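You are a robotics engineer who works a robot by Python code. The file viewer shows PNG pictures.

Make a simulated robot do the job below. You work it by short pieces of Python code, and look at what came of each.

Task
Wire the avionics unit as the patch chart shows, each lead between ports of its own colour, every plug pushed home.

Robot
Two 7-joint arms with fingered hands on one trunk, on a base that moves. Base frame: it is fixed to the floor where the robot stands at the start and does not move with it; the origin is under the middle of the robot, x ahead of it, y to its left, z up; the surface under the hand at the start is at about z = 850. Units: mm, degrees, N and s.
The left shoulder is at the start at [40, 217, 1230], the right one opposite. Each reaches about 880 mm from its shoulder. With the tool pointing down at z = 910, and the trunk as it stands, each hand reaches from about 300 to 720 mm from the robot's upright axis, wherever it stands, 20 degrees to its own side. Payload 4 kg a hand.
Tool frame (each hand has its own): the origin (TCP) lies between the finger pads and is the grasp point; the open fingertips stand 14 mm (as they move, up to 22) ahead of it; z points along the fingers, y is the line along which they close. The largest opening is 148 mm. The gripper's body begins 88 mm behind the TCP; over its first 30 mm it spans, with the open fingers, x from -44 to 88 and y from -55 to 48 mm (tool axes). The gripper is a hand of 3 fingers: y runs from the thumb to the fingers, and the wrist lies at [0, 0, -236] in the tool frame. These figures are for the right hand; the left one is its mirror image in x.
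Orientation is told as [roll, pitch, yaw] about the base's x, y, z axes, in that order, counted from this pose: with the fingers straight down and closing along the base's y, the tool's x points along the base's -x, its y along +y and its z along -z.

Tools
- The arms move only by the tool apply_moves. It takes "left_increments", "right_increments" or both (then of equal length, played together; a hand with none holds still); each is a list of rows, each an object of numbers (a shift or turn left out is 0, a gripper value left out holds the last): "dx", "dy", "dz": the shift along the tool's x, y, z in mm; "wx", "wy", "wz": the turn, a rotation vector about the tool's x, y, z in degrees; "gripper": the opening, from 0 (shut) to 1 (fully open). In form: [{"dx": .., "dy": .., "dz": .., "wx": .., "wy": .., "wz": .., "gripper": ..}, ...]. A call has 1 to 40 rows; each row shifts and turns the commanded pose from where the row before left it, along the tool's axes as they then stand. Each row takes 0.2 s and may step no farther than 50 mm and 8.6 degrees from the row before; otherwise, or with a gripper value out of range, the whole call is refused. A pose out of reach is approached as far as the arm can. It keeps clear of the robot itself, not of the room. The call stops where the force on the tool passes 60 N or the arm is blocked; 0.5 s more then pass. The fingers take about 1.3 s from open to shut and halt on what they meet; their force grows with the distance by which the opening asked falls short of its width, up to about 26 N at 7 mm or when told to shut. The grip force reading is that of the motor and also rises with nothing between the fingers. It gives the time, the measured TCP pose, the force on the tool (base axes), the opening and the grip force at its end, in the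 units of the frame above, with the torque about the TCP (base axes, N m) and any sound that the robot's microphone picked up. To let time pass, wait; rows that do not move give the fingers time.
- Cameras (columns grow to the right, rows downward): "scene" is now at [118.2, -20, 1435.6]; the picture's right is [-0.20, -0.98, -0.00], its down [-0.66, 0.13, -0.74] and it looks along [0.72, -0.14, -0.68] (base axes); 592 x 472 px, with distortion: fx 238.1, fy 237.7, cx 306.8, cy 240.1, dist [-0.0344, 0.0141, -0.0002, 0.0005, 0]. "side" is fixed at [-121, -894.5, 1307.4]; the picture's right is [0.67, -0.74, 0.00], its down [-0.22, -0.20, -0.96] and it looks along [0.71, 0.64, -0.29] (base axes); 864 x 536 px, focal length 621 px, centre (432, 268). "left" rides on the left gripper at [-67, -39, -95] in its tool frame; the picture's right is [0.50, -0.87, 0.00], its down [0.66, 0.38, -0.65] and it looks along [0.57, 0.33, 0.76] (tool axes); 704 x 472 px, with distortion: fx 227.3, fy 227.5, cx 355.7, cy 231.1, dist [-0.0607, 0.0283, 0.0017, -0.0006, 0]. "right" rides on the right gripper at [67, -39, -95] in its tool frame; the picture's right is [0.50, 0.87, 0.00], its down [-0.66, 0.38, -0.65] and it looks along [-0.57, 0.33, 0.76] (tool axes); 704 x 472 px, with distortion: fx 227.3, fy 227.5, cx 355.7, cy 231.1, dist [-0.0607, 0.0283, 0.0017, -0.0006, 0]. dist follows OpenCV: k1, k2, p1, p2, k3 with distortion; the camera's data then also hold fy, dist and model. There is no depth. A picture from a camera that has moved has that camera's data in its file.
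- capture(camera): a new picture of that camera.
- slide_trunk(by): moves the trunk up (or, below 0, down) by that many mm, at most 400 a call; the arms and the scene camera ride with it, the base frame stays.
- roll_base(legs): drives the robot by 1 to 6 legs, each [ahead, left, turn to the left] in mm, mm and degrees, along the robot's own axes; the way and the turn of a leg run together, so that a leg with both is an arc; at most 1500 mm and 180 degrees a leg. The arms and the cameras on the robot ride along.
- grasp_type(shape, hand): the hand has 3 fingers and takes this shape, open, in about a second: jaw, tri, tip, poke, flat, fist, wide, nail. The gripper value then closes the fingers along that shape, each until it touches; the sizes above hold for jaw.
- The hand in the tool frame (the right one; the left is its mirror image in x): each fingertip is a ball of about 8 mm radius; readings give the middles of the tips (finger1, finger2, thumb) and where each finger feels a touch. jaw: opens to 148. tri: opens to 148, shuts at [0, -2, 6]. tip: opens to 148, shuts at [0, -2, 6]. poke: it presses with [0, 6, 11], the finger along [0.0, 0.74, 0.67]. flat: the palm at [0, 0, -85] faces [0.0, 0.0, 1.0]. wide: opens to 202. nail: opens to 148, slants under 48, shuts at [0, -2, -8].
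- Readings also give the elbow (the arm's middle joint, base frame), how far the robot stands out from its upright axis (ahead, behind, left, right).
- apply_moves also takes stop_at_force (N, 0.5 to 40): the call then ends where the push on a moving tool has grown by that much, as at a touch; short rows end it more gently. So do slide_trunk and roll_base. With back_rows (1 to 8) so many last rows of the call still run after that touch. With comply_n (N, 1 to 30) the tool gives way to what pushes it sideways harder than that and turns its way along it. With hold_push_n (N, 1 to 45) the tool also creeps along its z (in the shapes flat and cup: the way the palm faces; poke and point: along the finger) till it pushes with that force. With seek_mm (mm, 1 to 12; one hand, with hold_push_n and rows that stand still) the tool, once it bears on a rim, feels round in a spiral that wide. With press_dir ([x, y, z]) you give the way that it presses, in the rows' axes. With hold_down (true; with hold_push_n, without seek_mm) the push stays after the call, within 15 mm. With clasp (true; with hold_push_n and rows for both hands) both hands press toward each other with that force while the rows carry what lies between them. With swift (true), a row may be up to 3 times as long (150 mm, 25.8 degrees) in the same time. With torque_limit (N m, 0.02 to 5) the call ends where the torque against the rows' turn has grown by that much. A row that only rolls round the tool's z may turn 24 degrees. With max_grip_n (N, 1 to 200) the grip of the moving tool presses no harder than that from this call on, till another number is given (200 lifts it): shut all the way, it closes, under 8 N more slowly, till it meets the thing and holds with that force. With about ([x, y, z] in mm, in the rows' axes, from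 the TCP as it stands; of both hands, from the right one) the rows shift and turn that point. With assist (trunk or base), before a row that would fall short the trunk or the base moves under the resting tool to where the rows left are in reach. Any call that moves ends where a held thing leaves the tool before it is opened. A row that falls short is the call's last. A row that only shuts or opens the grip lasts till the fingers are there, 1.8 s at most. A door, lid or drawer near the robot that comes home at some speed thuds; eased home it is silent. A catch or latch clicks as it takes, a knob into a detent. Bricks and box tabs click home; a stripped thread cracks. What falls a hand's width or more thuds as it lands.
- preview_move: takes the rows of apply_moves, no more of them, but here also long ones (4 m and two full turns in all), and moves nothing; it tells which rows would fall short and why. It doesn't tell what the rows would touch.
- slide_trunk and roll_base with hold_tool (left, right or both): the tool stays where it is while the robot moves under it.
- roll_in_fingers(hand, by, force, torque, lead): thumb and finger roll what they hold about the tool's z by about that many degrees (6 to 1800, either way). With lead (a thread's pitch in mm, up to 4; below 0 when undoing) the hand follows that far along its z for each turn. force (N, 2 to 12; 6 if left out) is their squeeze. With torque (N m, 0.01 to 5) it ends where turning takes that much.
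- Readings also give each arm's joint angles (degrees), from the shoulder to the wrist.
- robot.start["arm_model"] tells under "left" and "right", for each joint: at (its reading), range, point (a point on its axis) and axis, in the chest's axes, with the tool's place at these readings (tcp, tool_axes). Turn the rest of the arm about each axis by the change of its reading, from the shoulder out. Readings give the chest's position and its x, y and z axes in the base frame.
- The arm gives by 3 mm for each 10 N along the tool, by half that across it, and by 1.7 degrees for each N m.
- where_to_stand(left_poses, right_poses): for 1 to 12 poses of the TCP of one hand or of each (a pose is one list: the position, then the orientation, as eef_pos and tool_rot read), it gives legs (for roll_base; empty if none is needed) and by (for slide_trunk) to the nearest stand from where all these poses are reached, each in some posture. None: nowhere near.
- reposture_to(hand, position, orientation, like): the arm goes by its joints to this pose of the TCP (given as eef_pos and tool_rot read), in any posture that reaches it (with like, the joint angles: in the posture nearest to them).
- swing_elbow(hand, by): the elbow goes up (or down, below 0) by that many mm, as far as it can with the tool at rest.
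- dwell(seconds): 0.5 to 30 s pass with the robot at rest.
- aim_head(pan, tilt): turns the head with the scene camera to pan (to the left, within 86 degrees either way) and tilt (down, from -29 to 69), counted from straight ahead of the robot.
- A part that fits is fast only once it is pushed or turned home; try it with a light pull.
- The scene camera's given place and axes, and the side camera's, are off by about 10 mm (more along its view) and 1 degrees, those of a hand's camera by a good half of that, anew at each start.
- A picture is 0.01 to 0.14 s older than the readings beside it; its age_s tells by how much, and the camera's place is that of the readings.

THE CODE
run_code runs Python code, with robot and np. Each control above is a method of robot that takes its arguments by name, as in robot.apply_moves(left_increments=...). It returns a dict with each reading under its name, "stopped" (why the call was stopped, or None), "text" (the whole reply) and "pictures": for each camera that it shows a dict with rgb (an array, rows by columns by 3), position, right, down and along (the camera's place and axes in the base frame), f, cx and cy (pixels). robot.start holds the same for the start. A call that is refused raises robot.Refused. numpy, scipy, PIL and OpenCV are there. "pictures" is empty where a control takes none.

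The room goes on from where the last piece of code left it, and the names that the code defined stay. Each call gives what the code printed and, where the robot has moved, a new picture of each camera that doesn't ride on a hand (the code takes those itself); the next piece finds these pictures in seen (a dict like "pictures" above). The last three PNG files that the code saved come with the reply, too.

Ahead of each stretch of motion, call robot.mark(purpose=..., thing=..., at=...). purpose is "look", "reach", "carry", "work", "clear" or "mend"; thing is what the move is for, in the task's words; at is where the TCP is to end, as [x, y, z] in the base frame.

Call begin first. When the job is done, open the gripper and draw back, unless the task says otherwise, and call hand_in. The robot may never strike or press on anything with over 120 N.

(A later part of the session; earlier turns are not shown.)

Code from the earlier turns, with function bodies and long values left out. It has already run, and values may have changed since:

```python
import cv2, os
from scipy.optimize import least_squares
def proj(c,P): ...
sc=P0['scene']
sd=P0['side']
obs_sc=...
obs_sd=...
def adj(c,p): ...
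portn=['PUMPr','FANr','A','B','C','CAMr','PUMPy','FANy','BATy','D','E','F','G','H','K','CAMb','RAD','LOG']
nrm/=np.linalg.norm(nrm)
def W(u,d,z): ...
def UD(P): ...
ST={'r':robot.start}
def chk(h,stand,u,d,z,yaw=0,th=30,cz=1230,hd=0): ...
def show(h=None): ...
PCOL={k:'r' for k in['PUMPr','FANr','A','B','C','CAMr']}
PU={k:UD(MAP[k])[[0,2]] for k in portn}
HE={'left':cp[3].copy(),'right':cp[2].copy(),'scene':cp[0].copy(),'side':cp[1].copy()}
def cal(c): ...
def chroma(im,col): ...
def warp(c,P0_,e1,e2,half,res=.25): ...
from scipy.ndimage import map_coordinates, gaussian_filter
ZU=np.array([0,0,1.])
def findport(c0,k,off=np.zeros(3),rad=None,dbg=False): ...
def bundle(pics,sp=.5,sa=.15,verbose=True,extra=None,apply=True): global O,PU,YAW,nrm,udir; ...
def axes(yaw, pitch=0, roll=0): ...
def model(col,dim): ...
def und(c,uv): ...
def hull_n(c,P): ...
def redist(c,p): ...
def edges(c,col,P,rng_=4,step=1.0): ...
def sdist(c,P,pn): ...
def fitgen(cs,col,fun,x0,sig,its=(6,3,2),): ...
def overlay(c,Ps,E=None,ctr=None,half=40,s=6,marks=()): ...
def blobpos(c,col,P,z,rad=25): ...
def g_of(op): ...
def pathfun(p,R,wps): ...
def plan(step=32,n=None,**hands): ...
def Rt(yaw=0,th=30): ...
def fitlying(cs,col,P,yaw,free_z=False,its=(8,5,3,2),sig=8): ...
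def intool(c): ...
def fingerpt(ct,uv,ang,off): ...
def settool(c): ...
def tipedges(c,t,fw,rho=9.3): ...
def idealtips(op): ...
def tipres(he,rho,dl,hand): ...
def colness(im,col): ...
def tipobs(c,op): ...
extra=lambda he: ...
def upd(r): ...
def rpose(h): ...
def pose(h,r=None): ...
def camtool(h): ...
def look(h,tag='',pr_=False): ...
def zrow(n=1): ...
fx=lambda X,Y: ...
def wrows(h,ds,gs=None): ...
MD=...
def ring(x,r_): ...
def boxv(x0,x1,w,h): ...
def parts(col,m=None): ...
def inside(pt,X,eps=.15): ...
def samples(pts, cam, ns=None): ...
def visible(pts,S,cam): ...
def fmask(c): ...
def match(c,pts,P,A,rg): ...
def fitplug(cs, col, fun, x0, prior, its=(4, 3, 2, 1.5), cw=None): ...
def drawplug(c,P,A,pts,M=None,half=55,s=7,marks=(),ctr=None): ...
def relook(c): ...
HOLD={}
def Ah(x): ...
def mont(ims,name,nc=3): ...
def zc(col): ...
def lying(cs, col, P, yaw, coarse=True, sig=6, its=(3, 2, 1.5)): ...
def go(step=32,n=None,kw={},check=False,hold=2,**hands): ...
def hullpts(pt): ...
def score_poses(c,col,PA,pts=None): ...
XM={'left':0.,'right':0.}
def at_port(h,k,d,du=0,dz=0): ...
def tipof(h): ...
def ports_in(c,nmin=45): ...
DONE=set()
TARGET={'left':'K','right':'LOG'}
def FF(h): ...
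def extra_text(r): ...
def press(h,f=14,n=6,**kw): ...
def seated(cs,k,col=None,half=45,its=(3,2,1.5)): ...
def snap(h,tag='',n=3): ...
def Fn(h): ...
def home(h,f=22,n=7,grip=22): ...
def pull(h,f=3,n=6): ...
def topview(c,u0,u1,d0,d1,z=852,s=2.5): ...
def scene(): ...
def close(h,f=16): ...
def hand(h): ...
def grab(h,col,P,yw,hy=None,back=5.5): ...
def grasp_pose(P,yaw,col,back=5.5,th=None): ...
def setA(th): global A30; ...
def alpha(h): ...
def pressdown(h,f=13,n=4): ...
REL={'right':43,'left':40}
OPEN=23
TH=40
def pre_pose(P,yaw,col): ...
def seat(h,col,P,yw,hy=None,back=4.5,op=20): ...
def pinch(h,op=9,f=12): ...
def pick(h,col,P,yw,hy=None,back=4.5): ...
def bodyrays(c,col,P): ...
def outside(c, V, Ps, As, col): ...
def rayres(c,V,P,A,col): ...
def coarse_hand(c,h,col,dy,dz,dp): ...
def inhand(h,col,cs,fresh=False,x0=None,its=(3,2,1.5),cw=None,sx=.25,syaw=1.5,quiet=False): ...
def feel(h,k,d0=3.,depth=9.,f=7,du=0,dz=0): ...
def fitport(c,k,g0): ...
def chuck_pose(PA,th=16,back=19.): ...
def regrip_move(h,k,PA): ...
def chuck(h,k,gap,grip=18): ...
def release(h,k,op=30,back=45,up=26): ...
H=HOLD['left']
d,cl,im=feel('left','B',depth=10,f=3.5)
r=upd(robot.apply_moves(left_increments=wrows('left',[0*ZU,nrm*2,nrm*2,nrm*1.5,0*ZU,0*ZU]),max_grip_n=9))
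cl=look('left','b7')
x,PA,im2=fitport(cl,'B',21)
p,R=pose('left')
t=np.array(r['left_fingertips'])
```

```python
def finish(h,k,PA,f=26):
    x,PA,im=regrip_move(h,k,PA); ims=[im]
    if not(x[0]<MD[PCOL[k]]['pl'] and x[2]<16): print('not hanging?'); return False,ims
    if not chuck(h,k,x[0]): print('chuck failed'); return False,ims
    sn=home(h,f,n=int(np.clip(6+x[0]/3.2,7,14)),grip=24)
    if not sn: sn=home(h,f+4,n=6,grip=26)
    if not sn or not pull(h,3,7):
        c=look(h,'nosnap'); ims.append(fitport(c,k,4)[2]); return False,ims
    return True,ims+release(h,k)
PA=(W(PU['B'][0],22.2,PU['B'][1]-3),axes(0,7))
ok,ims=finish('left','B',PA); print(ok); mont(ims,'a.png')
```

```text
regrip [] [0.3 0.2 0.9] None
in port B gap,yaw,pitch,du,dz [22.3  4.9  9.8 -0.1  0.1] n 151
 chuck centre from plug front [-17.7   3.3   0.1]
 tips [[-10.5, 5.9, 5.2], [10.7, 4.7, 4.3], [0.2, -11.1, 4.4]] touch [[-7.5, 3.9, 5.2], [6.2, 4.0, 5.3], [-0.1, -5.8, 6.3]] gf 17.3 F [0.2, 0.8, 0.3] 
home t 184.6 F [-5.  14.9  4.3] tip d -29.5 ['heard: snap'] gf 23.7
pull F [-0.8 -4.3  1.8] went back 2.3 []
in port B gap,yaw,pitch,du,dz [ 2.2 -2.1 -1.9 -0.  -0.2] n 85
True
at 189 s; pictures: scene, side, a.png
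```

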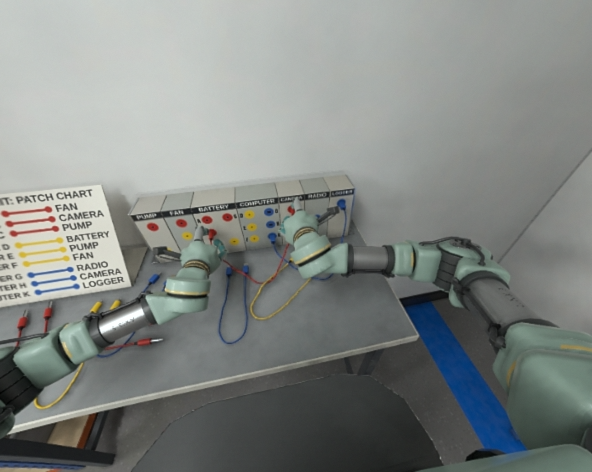

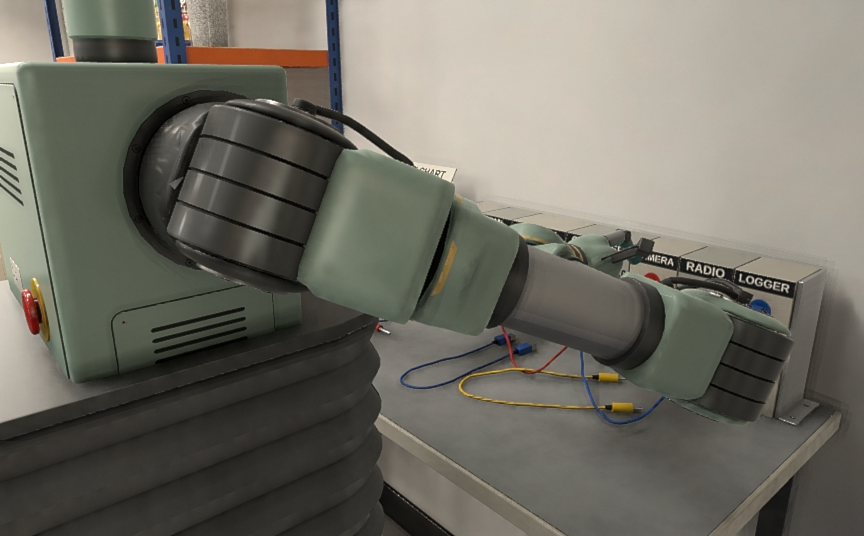

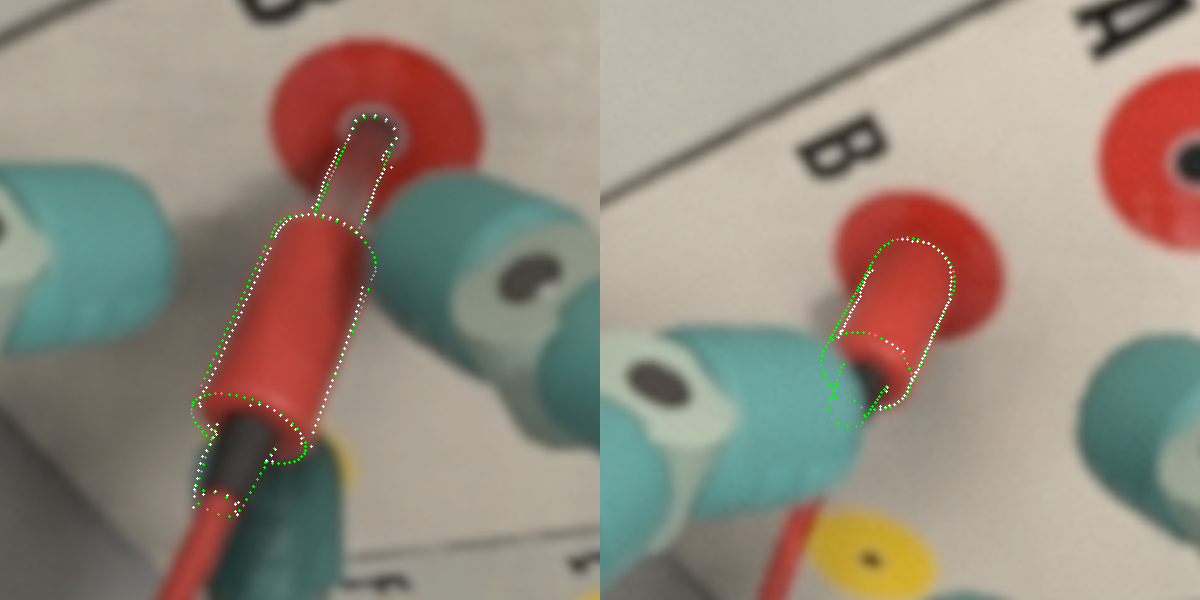

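```python
cl=look('left','c1'); cr=look('right','c1'); s_=scene()
mont([topview(s_,100,560,0,400,s=1.6),cl['rgb'],cv2.resize(seen['side']['rgb'][300:460,400:700],None,fx=2.4,fy=2.4,interpolation=cv2.INTER_CUBIC),cr['rgb']],'a.png',2)
```

```text
at 189 s; pictures: a.png
```

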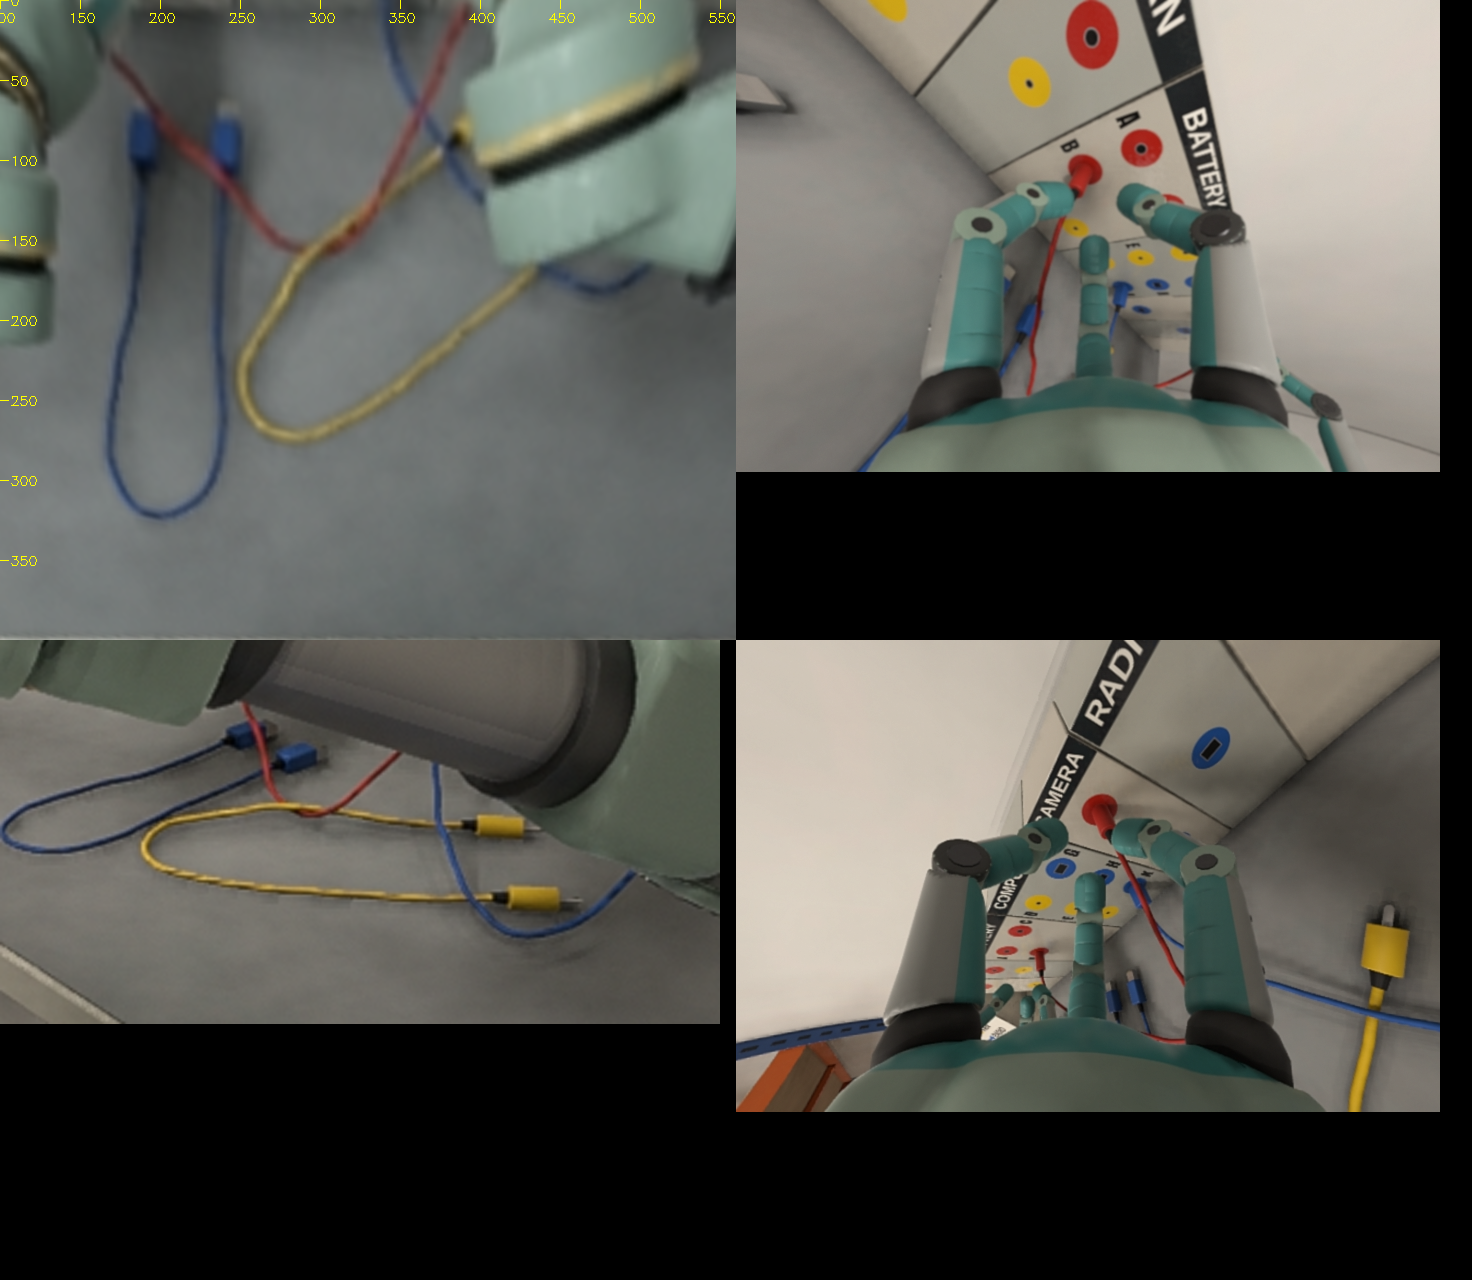

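```python
def cordpts(c,col,box=None,thr=40):
    from scipy.ndimage import distance_transform_edt
    cn=gaussian_filter(colness(c['rgb'],col),.6); return cn
def cord3d(cs,col,plan_pts,c0,zs=np.arange(849,930,1.)):
    # along the ray of camera c0 through each plan point (z=852), find the height where the other cameras see the colour
    CN=[cordpts(c,col) for c in cs]; out=[]
    for u,d in plan_pts:
        P=W(u,d,852); v=P-c0['position']; X=c0['position']+np.outer((zs-c0['position'][2])/v[2],v)
        s_=sum(map_coordinates(cn,proj(c,X)[:,::-1].T,order=1) for c,cn in zip(cs,CN)); out.append(UD(X[np.argmax(s_)]))
    return np.array(out)
def sidecam():
    c=robot.capture(camera='side')['pictures']['side']; return adj(c,HE['side'])
# refit the fixed side camera and the head camera on the refined ports
g=least_squares(lambda p:np.r_[((proj(adj(sd,p),[W(PU[k][0],0,PU[k][1]) for k in portn])-[obs_sd[k] for k in portn])/.3).ravel(),((proj(adj(sd,p),[W(539.5,143,854.5),W(591,152,854.5),W(301,167,855.5),W(461,138.5,855.5)])-[obs_sd[k] for k in('B3a','B3b','R3a','Y3b')])/.6).ravel(),p[:3]/7,p[3:]/.7],HE['side']); HE['side']=g.x; print(np.abs(g.fun).max())
kk=[k for k in portn if k in obs_sc]
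g=least_squares(lambda p:np.r_[((proj(adj(sc,p),[W(PU[k][0],0,PU[k][1]) for k in kk])-[obs_sc[k] for k in kk])/.3).ravel(),((proj(adj(sc,p),[W(539.5,143,854.5),W(591,152,854.5),W(301,167,855.5),W(461,138.5,855.5)])-[obs_sc[k] for k in('B3a','B3b','R3a','Y3b')])/.5).ravel(),p[:3]/7,p[3:]/.7],HE['scene']); HE['scene']=g.x; print(np.abs(g.fun).max())
s_=scene(); d_=sidecam()
tv=topview(s_,230,400,80,290,s=2); cn=gaussian_filter(colness(tv,'y'),1.5); pts=[]
for d in range(120,250,12):
    row=cn[int((d-80)*2),30:int(2*(365-230)) if d<170 else 180]; pts.append((230+(30+np.argmax(row))/2,d))
print(cord3d([d_],'y',pts,s_,np.arange(849,880,.5)))
```

```text
1.1814099217821206
0.9115206635364833
[[341.  121.7 854. ]
 [322.1 135.6 856.5]
 [308.3 149.9 859.5]
 [294.9 160.6 858. ]
 [284.1 174.  860. ]
 [279.2 185.8 860. ]
 [271.6 195.9 857.5]
 [263.5 206.7 856. ]
 [255.9 218.  855. ]
 [251.8 229.3 854. ]
 [251.7 240.9 853.5]]
at 189 s; pictures: none, as the robot has not moved
```

```python
import inspect
names=['pose','look','go','plan','wrows','g_of','drive','chk','Rt','axes','lying','grasp_pose','pre_pose','seat','pressdown','pinch','pick','close','inhand','alpha','at_port','tipof','feel','fitport','regrip_move','chuck','home','pull','release','finish','seated','cord3d','topview','show','hand','upd']
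names=['pose','look','go','plan','wrows','g_of','drive','chk','Rt','axes','lying','grasp_pose','pre_pose','seat','pressdown','pinch','pick','close']
print(MD, REL, XM, TH, OPEN, TARGET, HOLD.keys())
show()
cS=scene(); cD=sidecam(); cL=look('left','t'); cR=look('right','t')
from PIL import Image
Image.fromarray(topview(cS,-100,660,0,400,852,2.4)).save('a.png')
Image.fromarray(cv2.resize(cS['rgb'],None,fx=2.5,fy=2.5,interpolation=cv2.INTER_CUBIC)).save('b.png')
Image.fromarray(np.hstack([cL['rgb'],cR['rgb']])).save('c.png')
```

```text
{'b': {'L': 26.8, 'w': 14.6, 'h': 12.8, 'pl': 12.2, 'pw': 12.1, 'ph': 7.8, 'rl': 10.5, 'r0': 3.5, 'r1': 2.5}, 'r': {'L': 27.3, 'D': 14.0, 'pl': 27.5, 'pd': 6.0, 'rl': 10.0, 'r0': 3.7, 'r1': 2.7}, 'y': {'L': 26.8, 'D': 14.0, 'pl': 13.5, 'pd': 3.5, 'rl': 9.7, 'r0': 3.6, 'r1': 2.7}} {'right': 43, 'left': 40} {'left': 0.0, 'right': -0.5} 40 23 {} dict_keys([])
left udz [152.3  71.7 977.3] rot [-13.9   0.   -0. ] F [0.7, 0.1, 0.3] open 30.4 gf 0.1 q [ 54.  36. -76. 110.  12. -85. -72.] elb [-100.  420. 1052.]
right udz [ 409.1   67.9 1024.1] rot [-14.2  -0.1   0.1] F [-0.3, -0.1, 0.9] open 29.1 gf 0.0 q [ 64.  29. -82. 110.  22. -96. -67.] elb [ 677.  385. 1091.]
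at 189 s; pictures: a.png, b.png, c.png
```

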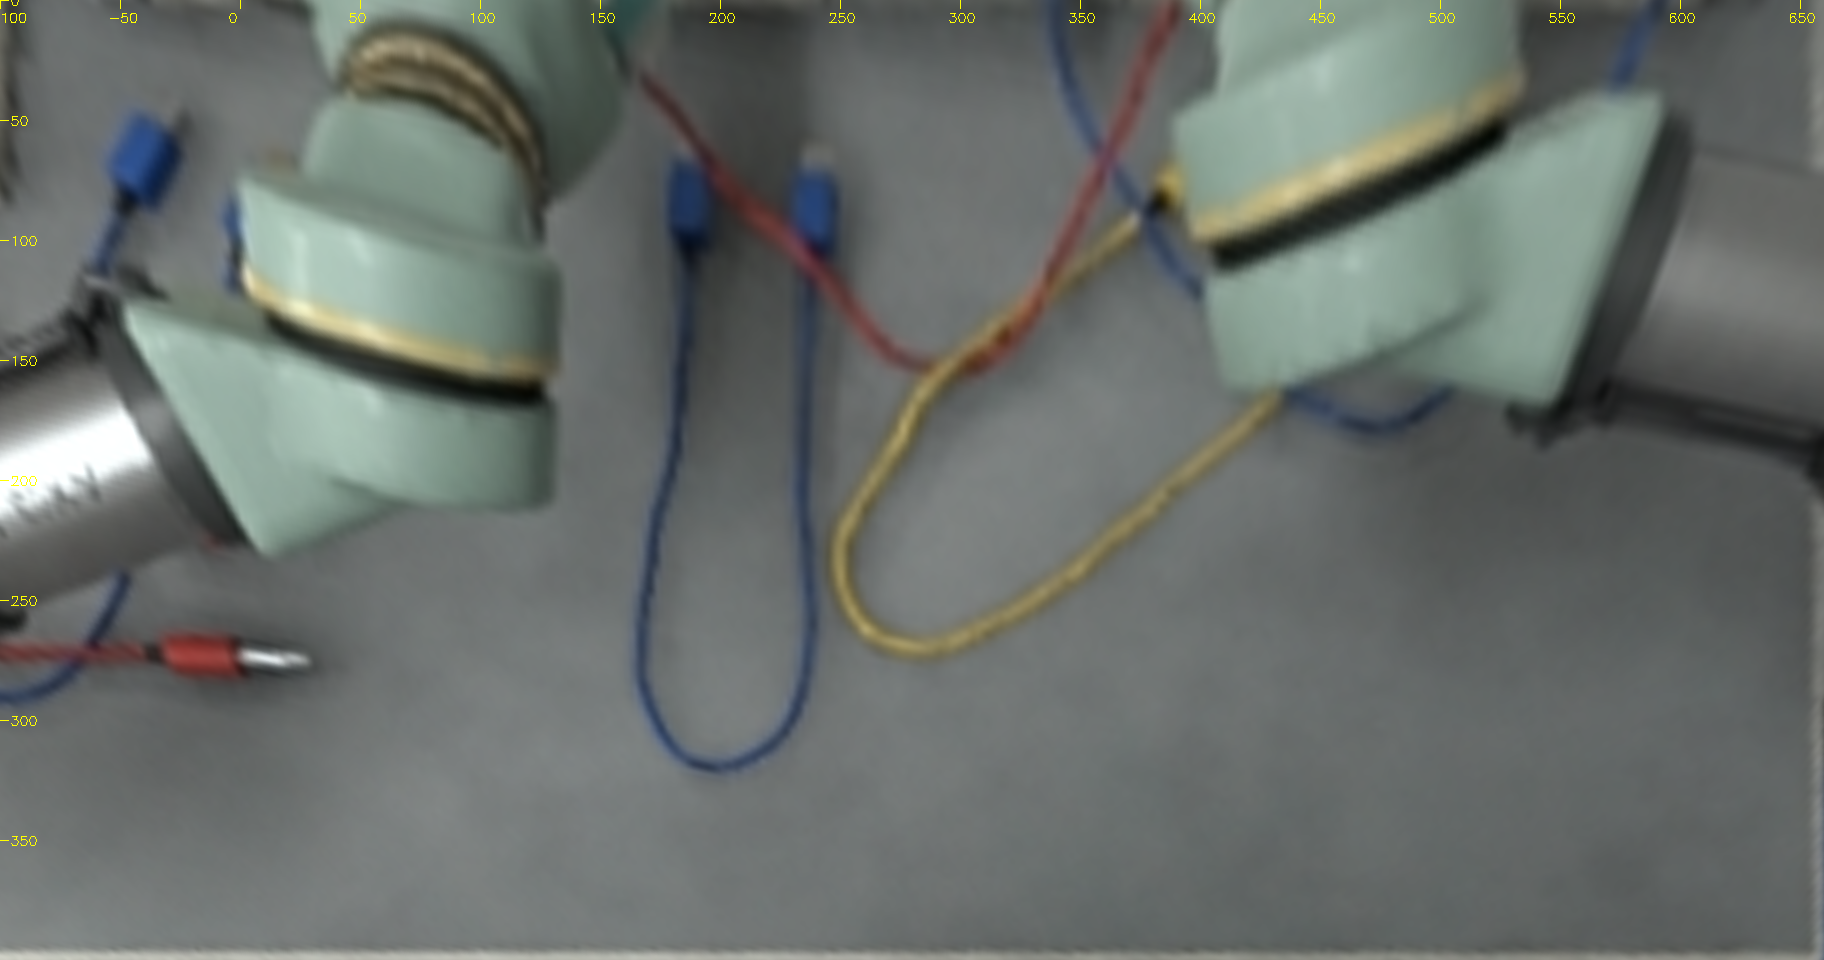

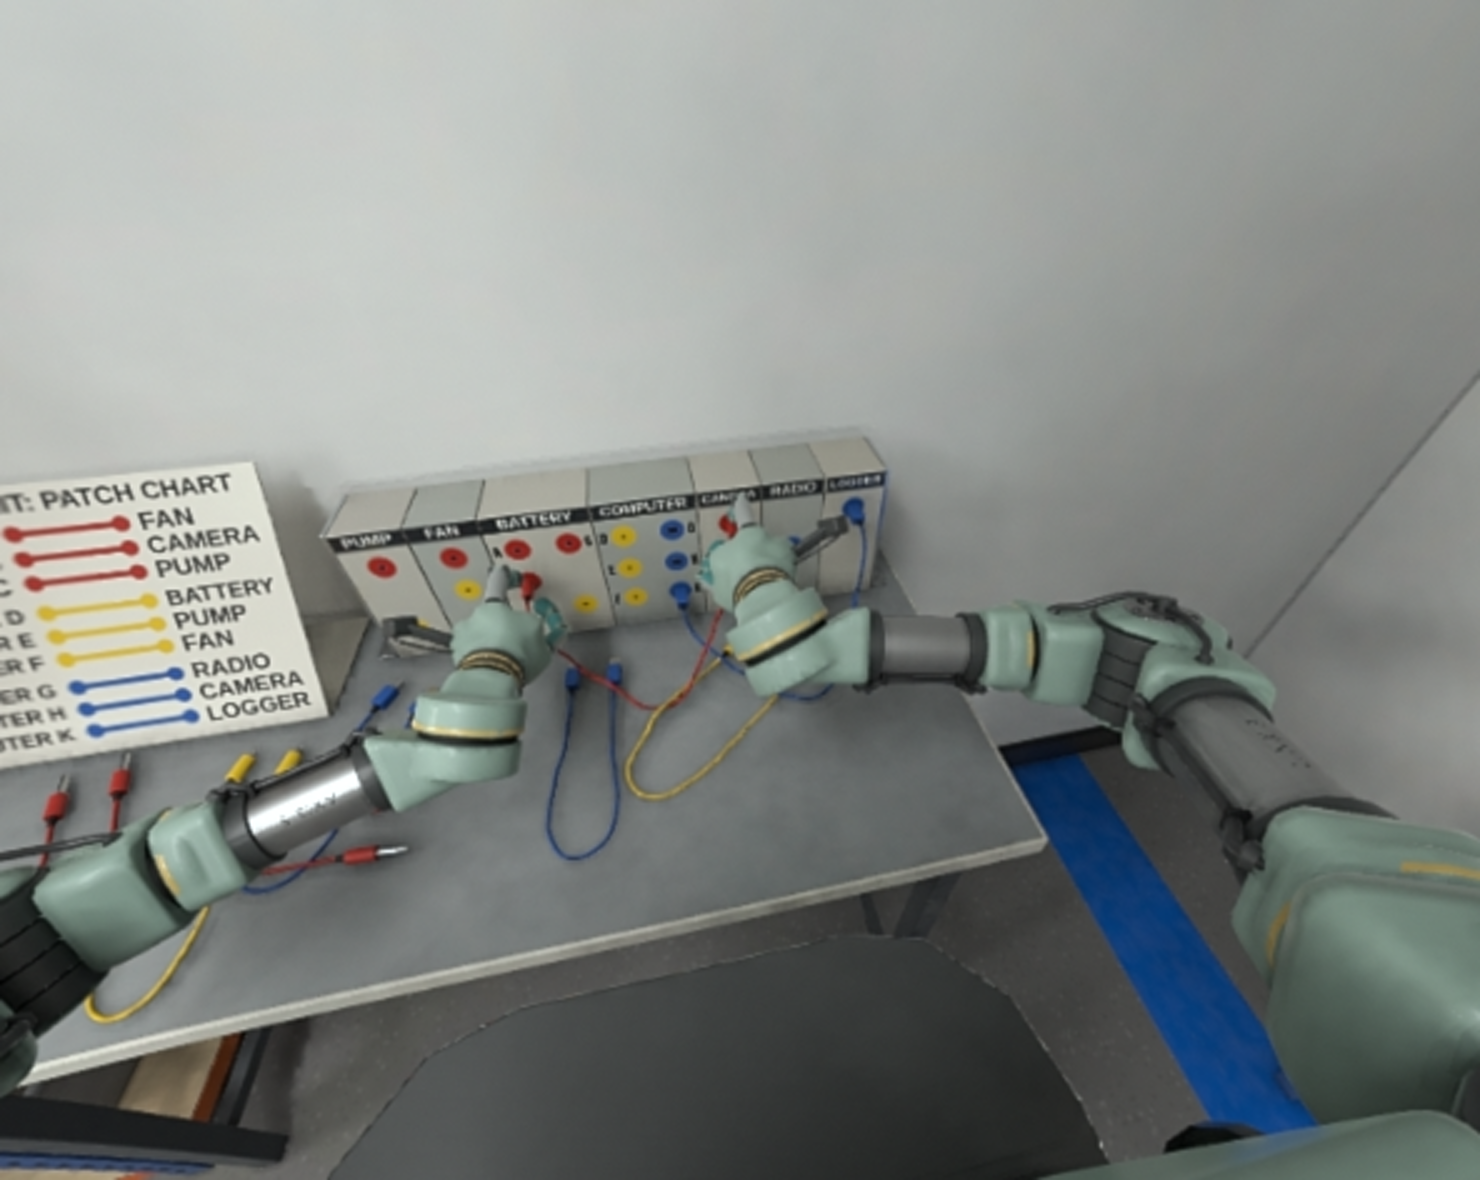

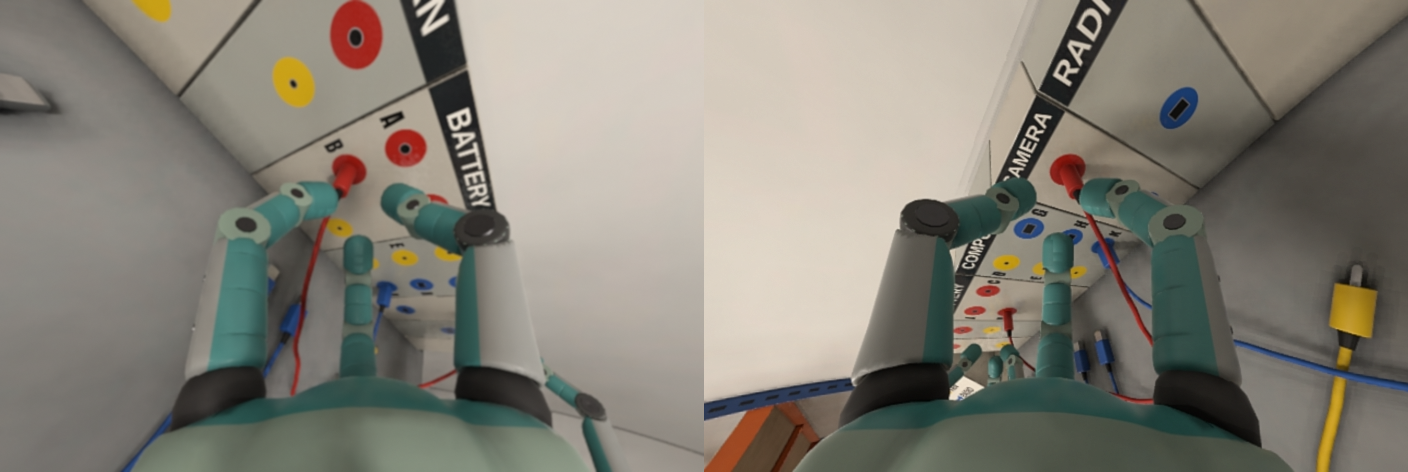

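```python
st=(307,720)
for a in [(277,189,863,63,85),(277,189,863,63,75),(330,200,1060,63,55),(440,190,1235,63,25),(440,190,1235,63,40),(515,230,1225,55,30),(440,320,1100,55,55),(420,250,1040,55,65),(316,375,870,55,85),(316,375,870,55,75)]:
    print(a, chk('right',st,*a))
for a in [(90,260,950,0,55),(200,305,863,0,75),(200,390,863,0,80),(200,390,863,-30,80)]:
    print(a, chk('left',st,*a))
for a in [(506,227,868,-35,40),(506,227,868,-50,40),(506,227,868,-65,40)]:
    print(a, chk('right',(372,720),*a))
for a in [(410,245,868,-35,40),(410,245,868,-50,40),(410,245,868,0,40),(410,245,868,30,40)]:
    print(a, chk('left',(372,720),*a))
print(ST['r']['text'])
```

```text
(277, 189, 863, 63, 85) (np.True_, array([  69.,    7.,  -80.,   74.,  100., -104., -145.]), array([ 378., -228., 1103.]), np.float64(0.35), 27)
(277, 189, 863, 63, 75) (np.True_, array([  68.,   13.,  -82.,   83.,   94.,  -90., -148.]), array([ 373., -271., 1101.]), np.float64(0.36), 24)
(330, 200, 1060, 63, 55) (np.True_, array([  80.,   33.,  -71.,  109.,  104.,  -83., -145.]), array([ 352., -392., 1184.]), np.float64(0.38), 27)
(440, 190, 1235, 63, 25) (np.True_, array([  60.,   36.,  -17.,  110.,  119.,  -99., -157.]), array([ 308., -425., 1106.]), np.float64(0.43), 15)
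(440, 190, 1235, 63, 40) (np.True_, array([  75.,   40.,  -34.,  104.,  126., -106., -150.]), array([ 322., -438., 1183.]), np.float64(0.42), 22)
(515, 230, 1225, 55, 30) (np.True_, array([  62.,   60.,  -28.,  118.,  122.,  -82., -159.]), array([ 219., -526., 1165.]), np.float64(0.35), 13)
(440, 320, 1100, 55, 55) (np.True_, array([  89.,   58.,  -74.,  139.,  109.,  -82., -128.]), array([ 254., -509., 1237.]), np.float64(0.33), 5)
(420, 250, 1040, 55, 65) (np.True_, array([  83.,   45.,  -77.,  121.,  109.,  -91., -133.]), array([ 314., -452., 1207.]), np.float64(0.4), 23)
(316, 375, 870, 55, 85) (np.True_, array([  73.,   18.,  -97.,  121.,   98., -102.,  -99.]), array([ 375., -301., 1125.]), np.float64(0.4), 23)
(316, 375, 870, 55, 75) (np.True_, array([ 68.,  24., -95., 128.,  85., -99., -99.]), array([ 356., -335., 1100.]), np.float64(0.34), 16)
(90, 260, 950, 0, 55) (np.True_, array([  66.,   52.,  -81.,  137.,   72., -108.,  -63.]), array([ 262.,  489., 1134.]), np.float64(0.26), 7)
(200, 305, 863, 0, 75) (np.True_, array([  68.,   32.,  -92.,  124.,   87., -109.,  -53.]), array([ 337.,  385., 1109.]), np.float64(0.34), 20)
(200, 390, 863, 0, 80) (np.True_, array([  70.,   31., -100.,  136.,   91., -112.,  -37.]), array([ 342.,  381., 1114.]), np.float64(0.31), 8)
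(200, 390, 863, -30, 80) (np.True_, array([  66.,   35.,  -95.,  136.,   88., -106.,  -75.]), array([ 323.,  405., 1104.]), np.float64(0.31), 8)
(506, 227, 868, -35, 40) (np.True_, array([  17.,    0.,  -38.,  111.,    9., -131.,  -75.]), array([ 163., -198.,  888.]), np.float64(0.48), 23)
(506, 227, 868, -50, 40) (np.True_, array([  17.,  -11.,  -31.,  102.,   -3., -132.,  -71.]), array([ 164., -131.,  899.]), np.float64(0.49), 12)
(506, 227, 868, -65, 40) (np.True_, array([  21.,  -19.,  -24.,   90.,  -10., -136.,  -59.]), array([182., -86., 921.]), np.float64(0.44), 4)
(410, 245, 868, -35, 40) (np.True_, array([ 52.,  25., -87., 118.,  32., -79., -94.]), array([ 307.,  344., 1020.]), np.float64(0.34), 26)
(410, 245, 868, -50, 40) (np.True_, array([  61.,   30.,  -96.,  115.,   33.,  -55., -109.]), array([ 325.,  373., 1070.]), np.float64(0.34), 29)
(410, 245, 868, 0, 40) (np.True_, array([  34.,    5.,  -71.,  111.,   30., -125.,  -68.]), array([248., 224., 933.]), np.float64(0.39), 28)
(410, 245, 868, 30, 40) (np.True_, array([  21.,  -17.,  -52.,   92.,    5., -134.,  -63.]), array([176.,  89., 918.]), np.float64(0.47), 6)
t: 188.7
left_eef_pos: [744.9, -278.0, 978.9]
left_tool_rot: [-73.9, 0.0, 83.0]
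left_wrist_force: [0.7, 0.1, 0.3]
left_moment: [-0.02, -0.02, -0.02]
left_opening: 30.4
left_finger_force: 0.1
left_shape: jaw
left_fingertips: [[-19.8, 11.3, 5.0], [19.9, 10.9, 6.5], [0.1, -23.2, 5.4]]
left_joint angles: [54.4, 35.8, -76.5, 109.5, 12.2, -84.7, -72.5]
left_elbow: [430.0, 17.0, 1051.6]
right_eef_pos: [716.8, -531.4, 1026.3]
right_tool_rot: [-74.2, -0.1, 83.1]
right_wrist_force: [-0.3, -0.1, 0.9]
right_moment: [0.01, 0.0, -0.04]
right_opening: 29.1
right_finger_force: 0.0
right_shape: jaw
right_fingertips: [[19.6, 10.9, 5.4], [-20.0, 11.1, 5.9], [-0.2, -22.6, 5.4]]
right_joint angles: [64.0, 29.0, -81.8, 110.3, 22.5, -95.8, -67.2]
right_elbow: [370.2, -758.8, 1090.8]
left joints allow a turn about the tool's z of: [160.0, -170.0]
trunk travel left (down, up): [-402.0, 104.0]
robot x, y, heading: [82.5, -351.0, -7.3]
stands out: [678.0, 276.0, 476.0, 432.0]
chest position: [86.1, -349.8, 1229.9]
chest axes: [[0.9919, -0.127, -0.0046], [0.127, 0.9919, -0.0002], [0.0046, -0.0004, 1.0]]
head pan, tilt: [-11.3, 42.4]
at 189 s; pictures: none, as the robot has not moved
```

```python
robot.mark(purpose='reach',thing='yellow lead (its cord, to free it from the other leads)',at=list(W(277,189,862)))
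r=go(step=36,check=True,
  right=dict(wp=[(W(400,125,1040),Rt(12,26)),(W(325,185,975),Rt(45,62)),(W(281,190,905),Rt(63,80))],op=27),
  left=dict(wp=[(W(135,135,990),Rt(0,28)),(W(85,215,965),Rt(-5,52))],op=44))
show()
cR=look('right','y3cord'); cL=look('left','y3cord'); cS=scene()
tv=[topview(c,200,400,100,300,858,3.5) for c in (cR,cL,cS)]
mont(tv,'a.png',3)
Image.fromarray(np.hstack([cL['rgb'],cR['rgb']])).save('c.png')
```

```text
left udz [ 86.5 212.5 963. ] rot [22.   0.1 -5.2] F [-0.2, 0.2, -0.1] open 43.7 gf 0.0 q [  59.   53.  -69.  132.   70. -102.  -80.] elb [-185.  466. 1117.]
right udz [280.3 190.2 908.3] rot [49.8 -0.2 62.9] F [-0.5, 0.4, -0.1] open 27.3 gf 0.1 q [  82.   12.  -94.   85.  106.  -87. -144.] elb [ 574.  322. 1182.]
at 193 s; pictures: scene, side, a.png, c.png
```

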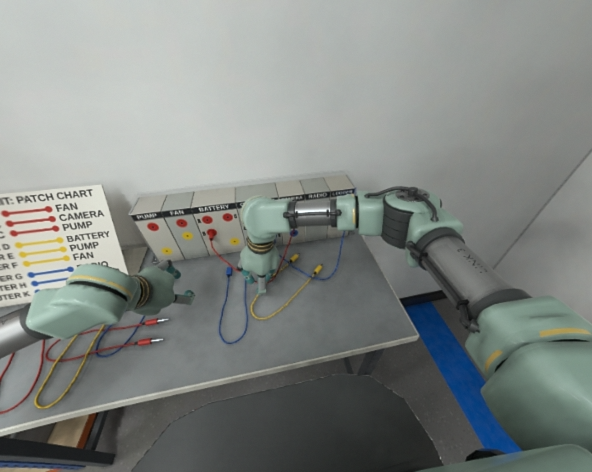

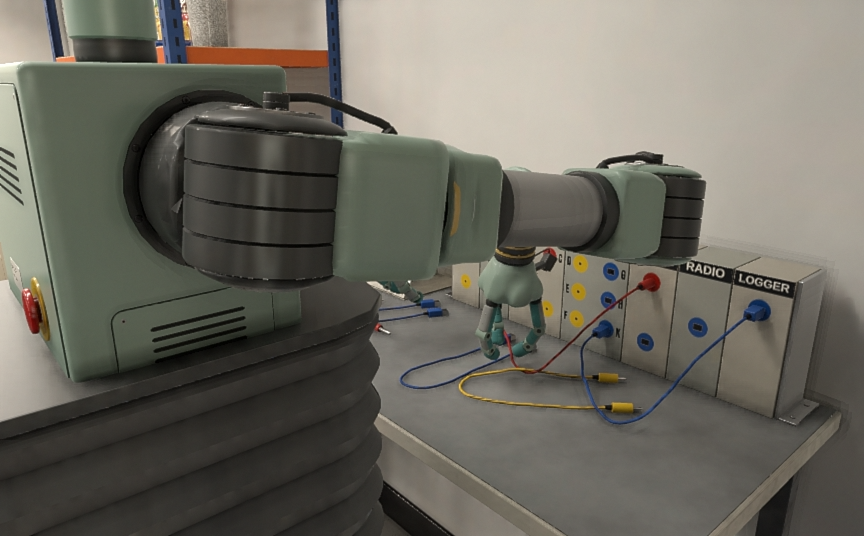

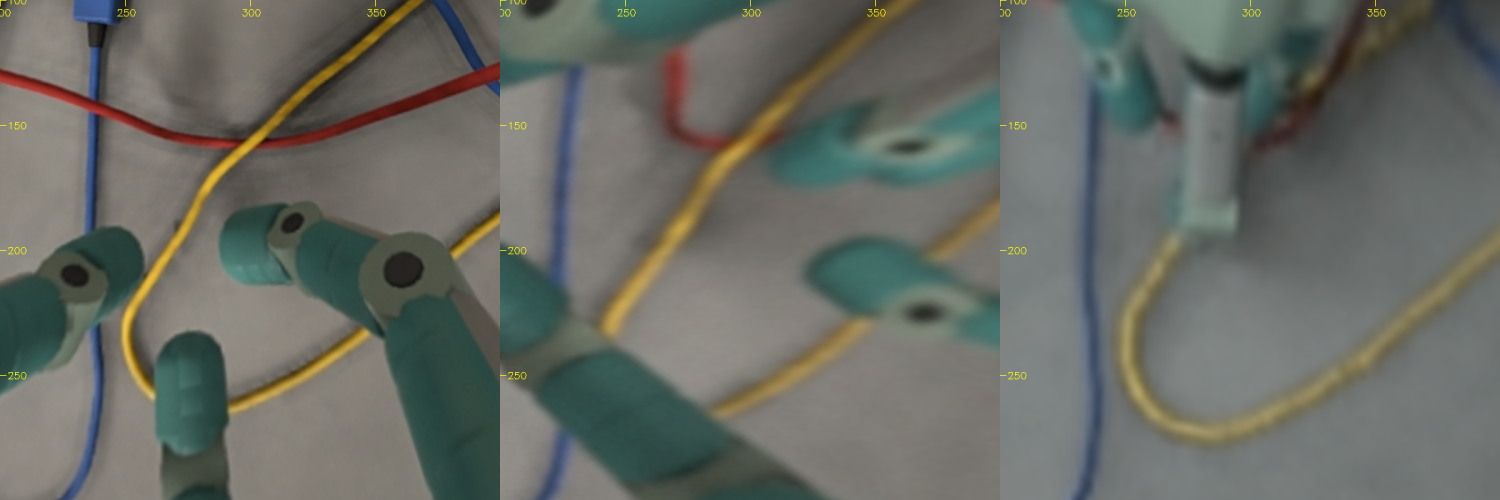

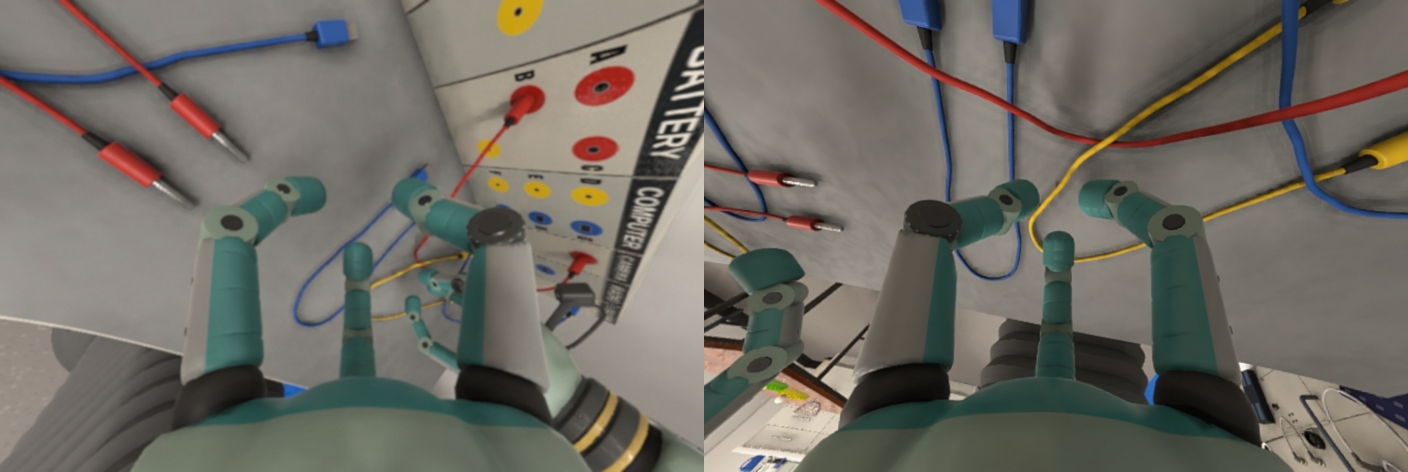

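```python
R=Rt(59,86); p=W(275.5,189.5,857.3)-R@np.array([0,-2,6.])
r=go(step=16,right=dict(wp=[(p+ZU*14,R),(p,R)]),kw=dict(max_grip_n=10)); show('right'); hand('right')
r=upd(robot.apply_moves(right_increments=[dict(gripper=0.),dict(dx=0.)],max_grip_n=10)); hand('right')
robot.mark(purpose='carry',thing='yellow lead, lifted out from under the other leads',at=list(W(440,190,1235)))
p,R=pose('right')
r=go(step=20,right=dict(wp=[(p+ZU*15,R),(W(288,178,925),Rt(59,80))])); hand('right')
cR=look('right','y3l'); cL=look('left','y3l'); cD=sidecam()
Image.fromarray(np.hstack([cL['rgb'],cR['rgb']])).save('c.png')
Image.fromarray(cv2.resize(cD['rgb'][220:470,370:780],None,fx=3.5,fy=3.5,interpolation=cv2.INTER_CUBIC)).save('b.png')
```

```text
right udz [277.2 191.6 865.1] rot [56.1  0.4 59.4] F [-0.8, -1.5, 9.4] open 27.5 gf 0.0 q [  80.    7.  -98.   76.  107.  -89. -142.] elb [ 537.  326. 1161.]
 tips [[18.2, 11.6, 5.9], [-18.5, 11.4, 5.1], [0.5, -20.9, 5.9]] touch [[14.9, 14.0, 14.9], [-15.1, 14.2, 13.8], None] gf 0.0 F [-0.8, -1.5, 9.4] 
 tips [[8.5, 5.9, 6.3], [-9.9, 6.2, 6.7], [-0.4, -5.6, 8.0]] touch [[5.8, 9.5, 16.1], [-5.8, 9.8, 15.9], None] gf 10.3 F [-0.9, 0.0, 11.4] 
 tips [[9.5, 5.7, 6.4], [-9.0, 6.4, 7.5], [-0.4, -5.6, 8.0]] touch None gf 9.6 F [-0.2, 0.5, -0.1]
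at 199 s; pictures: scene, side, c.png, b.png
```

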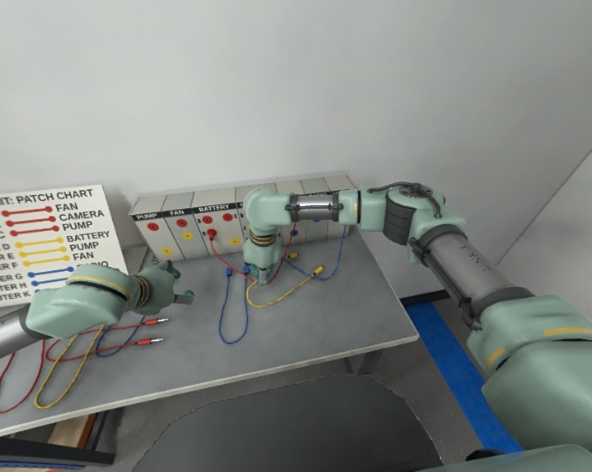

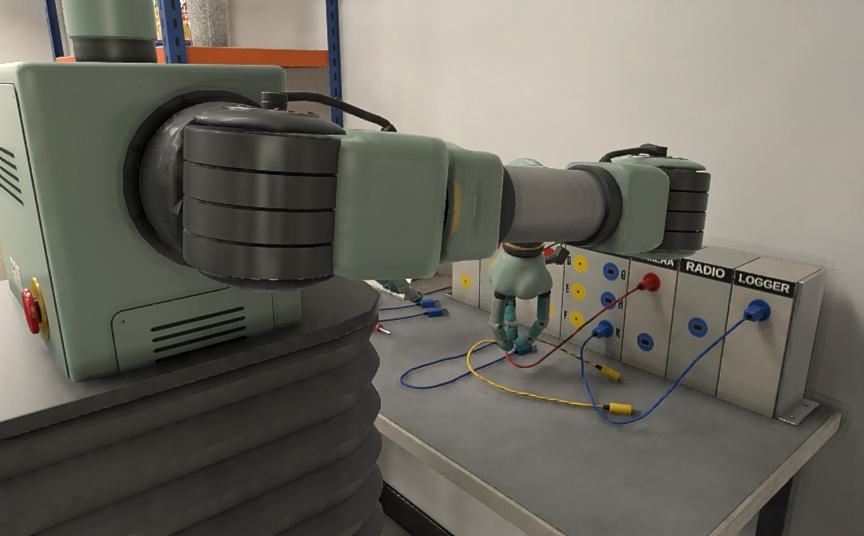

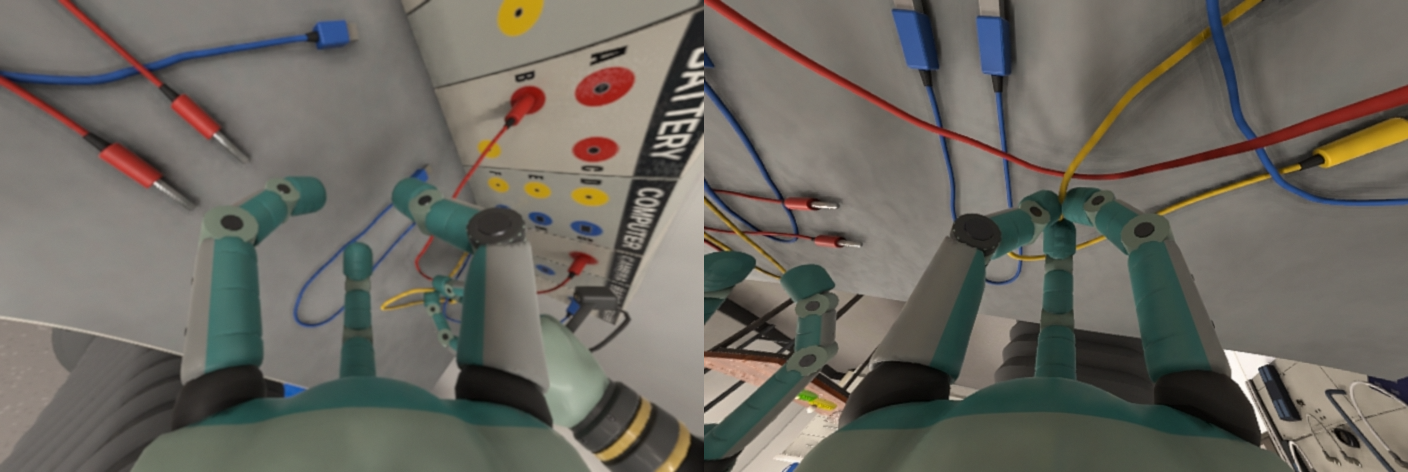

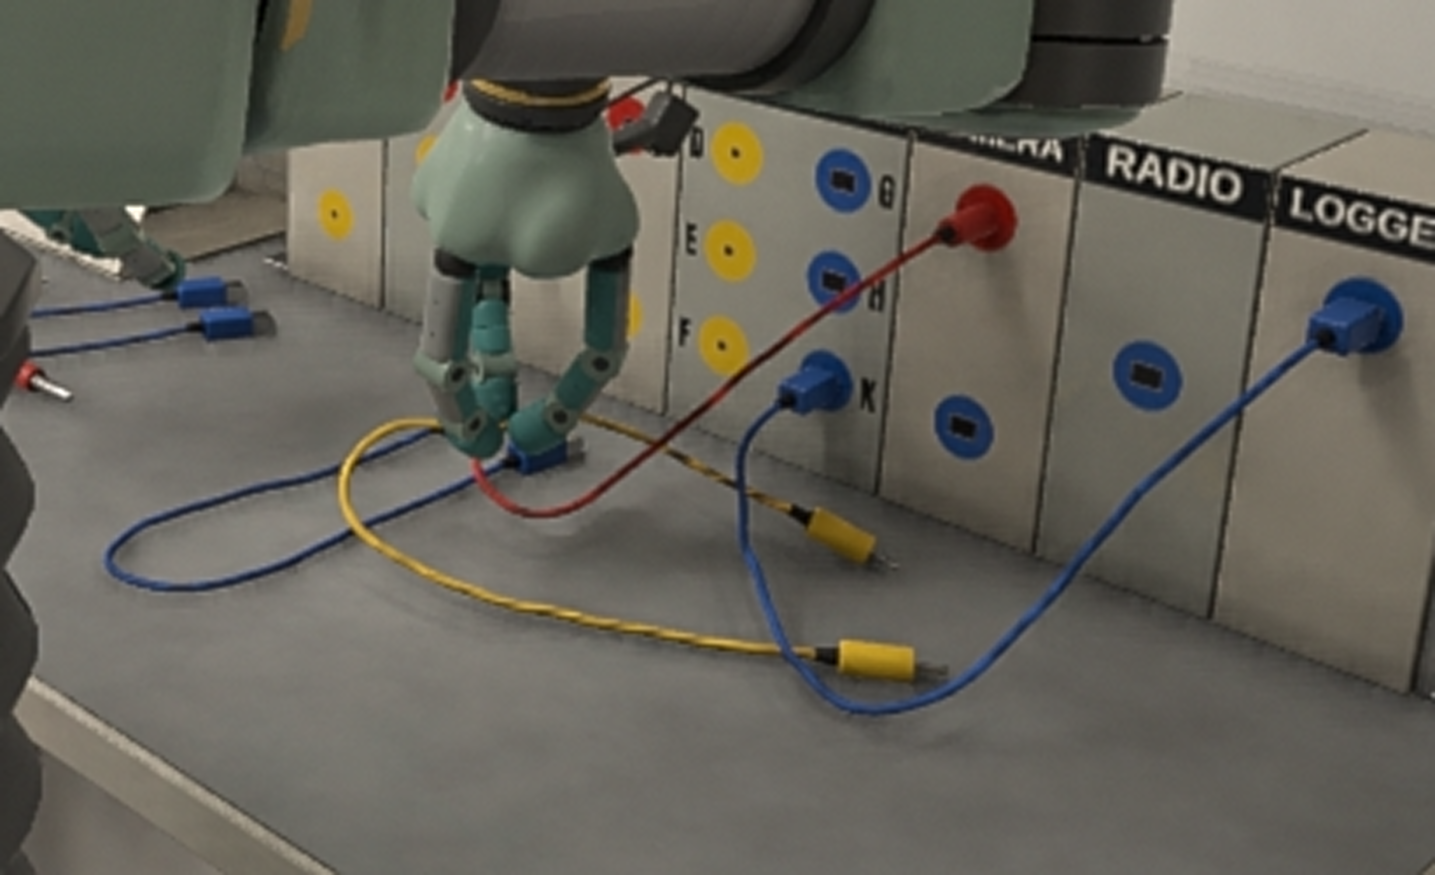

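```python
r=go(step=22,check=True,right=dict(wp=[(W(292,185,985),Rt(60,70)),(W(305,205,1065),Rt(60,55))])); hand('right')
cR=look('right','y3l'); cL=look('left','y3l'); cD=sidecam()
Image.fromarray(np.hstack([cL['rgb'],cR['rgb']])).save('c.png')
Image.fromarray(cv2.resize(cD['rgb'][170:470,370:780],None,fx=3.5,fy=3.5,interpolation=cv2.INTER_CUBIC)).save('b.png')
```

```text
tips [[9.5, 5.7, 6.4], [-8.6, 7.2, 7.1], [-0.4, -5.6, 8.0]] touch None gf 10.6 F [0.0, 0.2, 0.6]
at 203 s; pictures: scene, side, c.png, b.png
```

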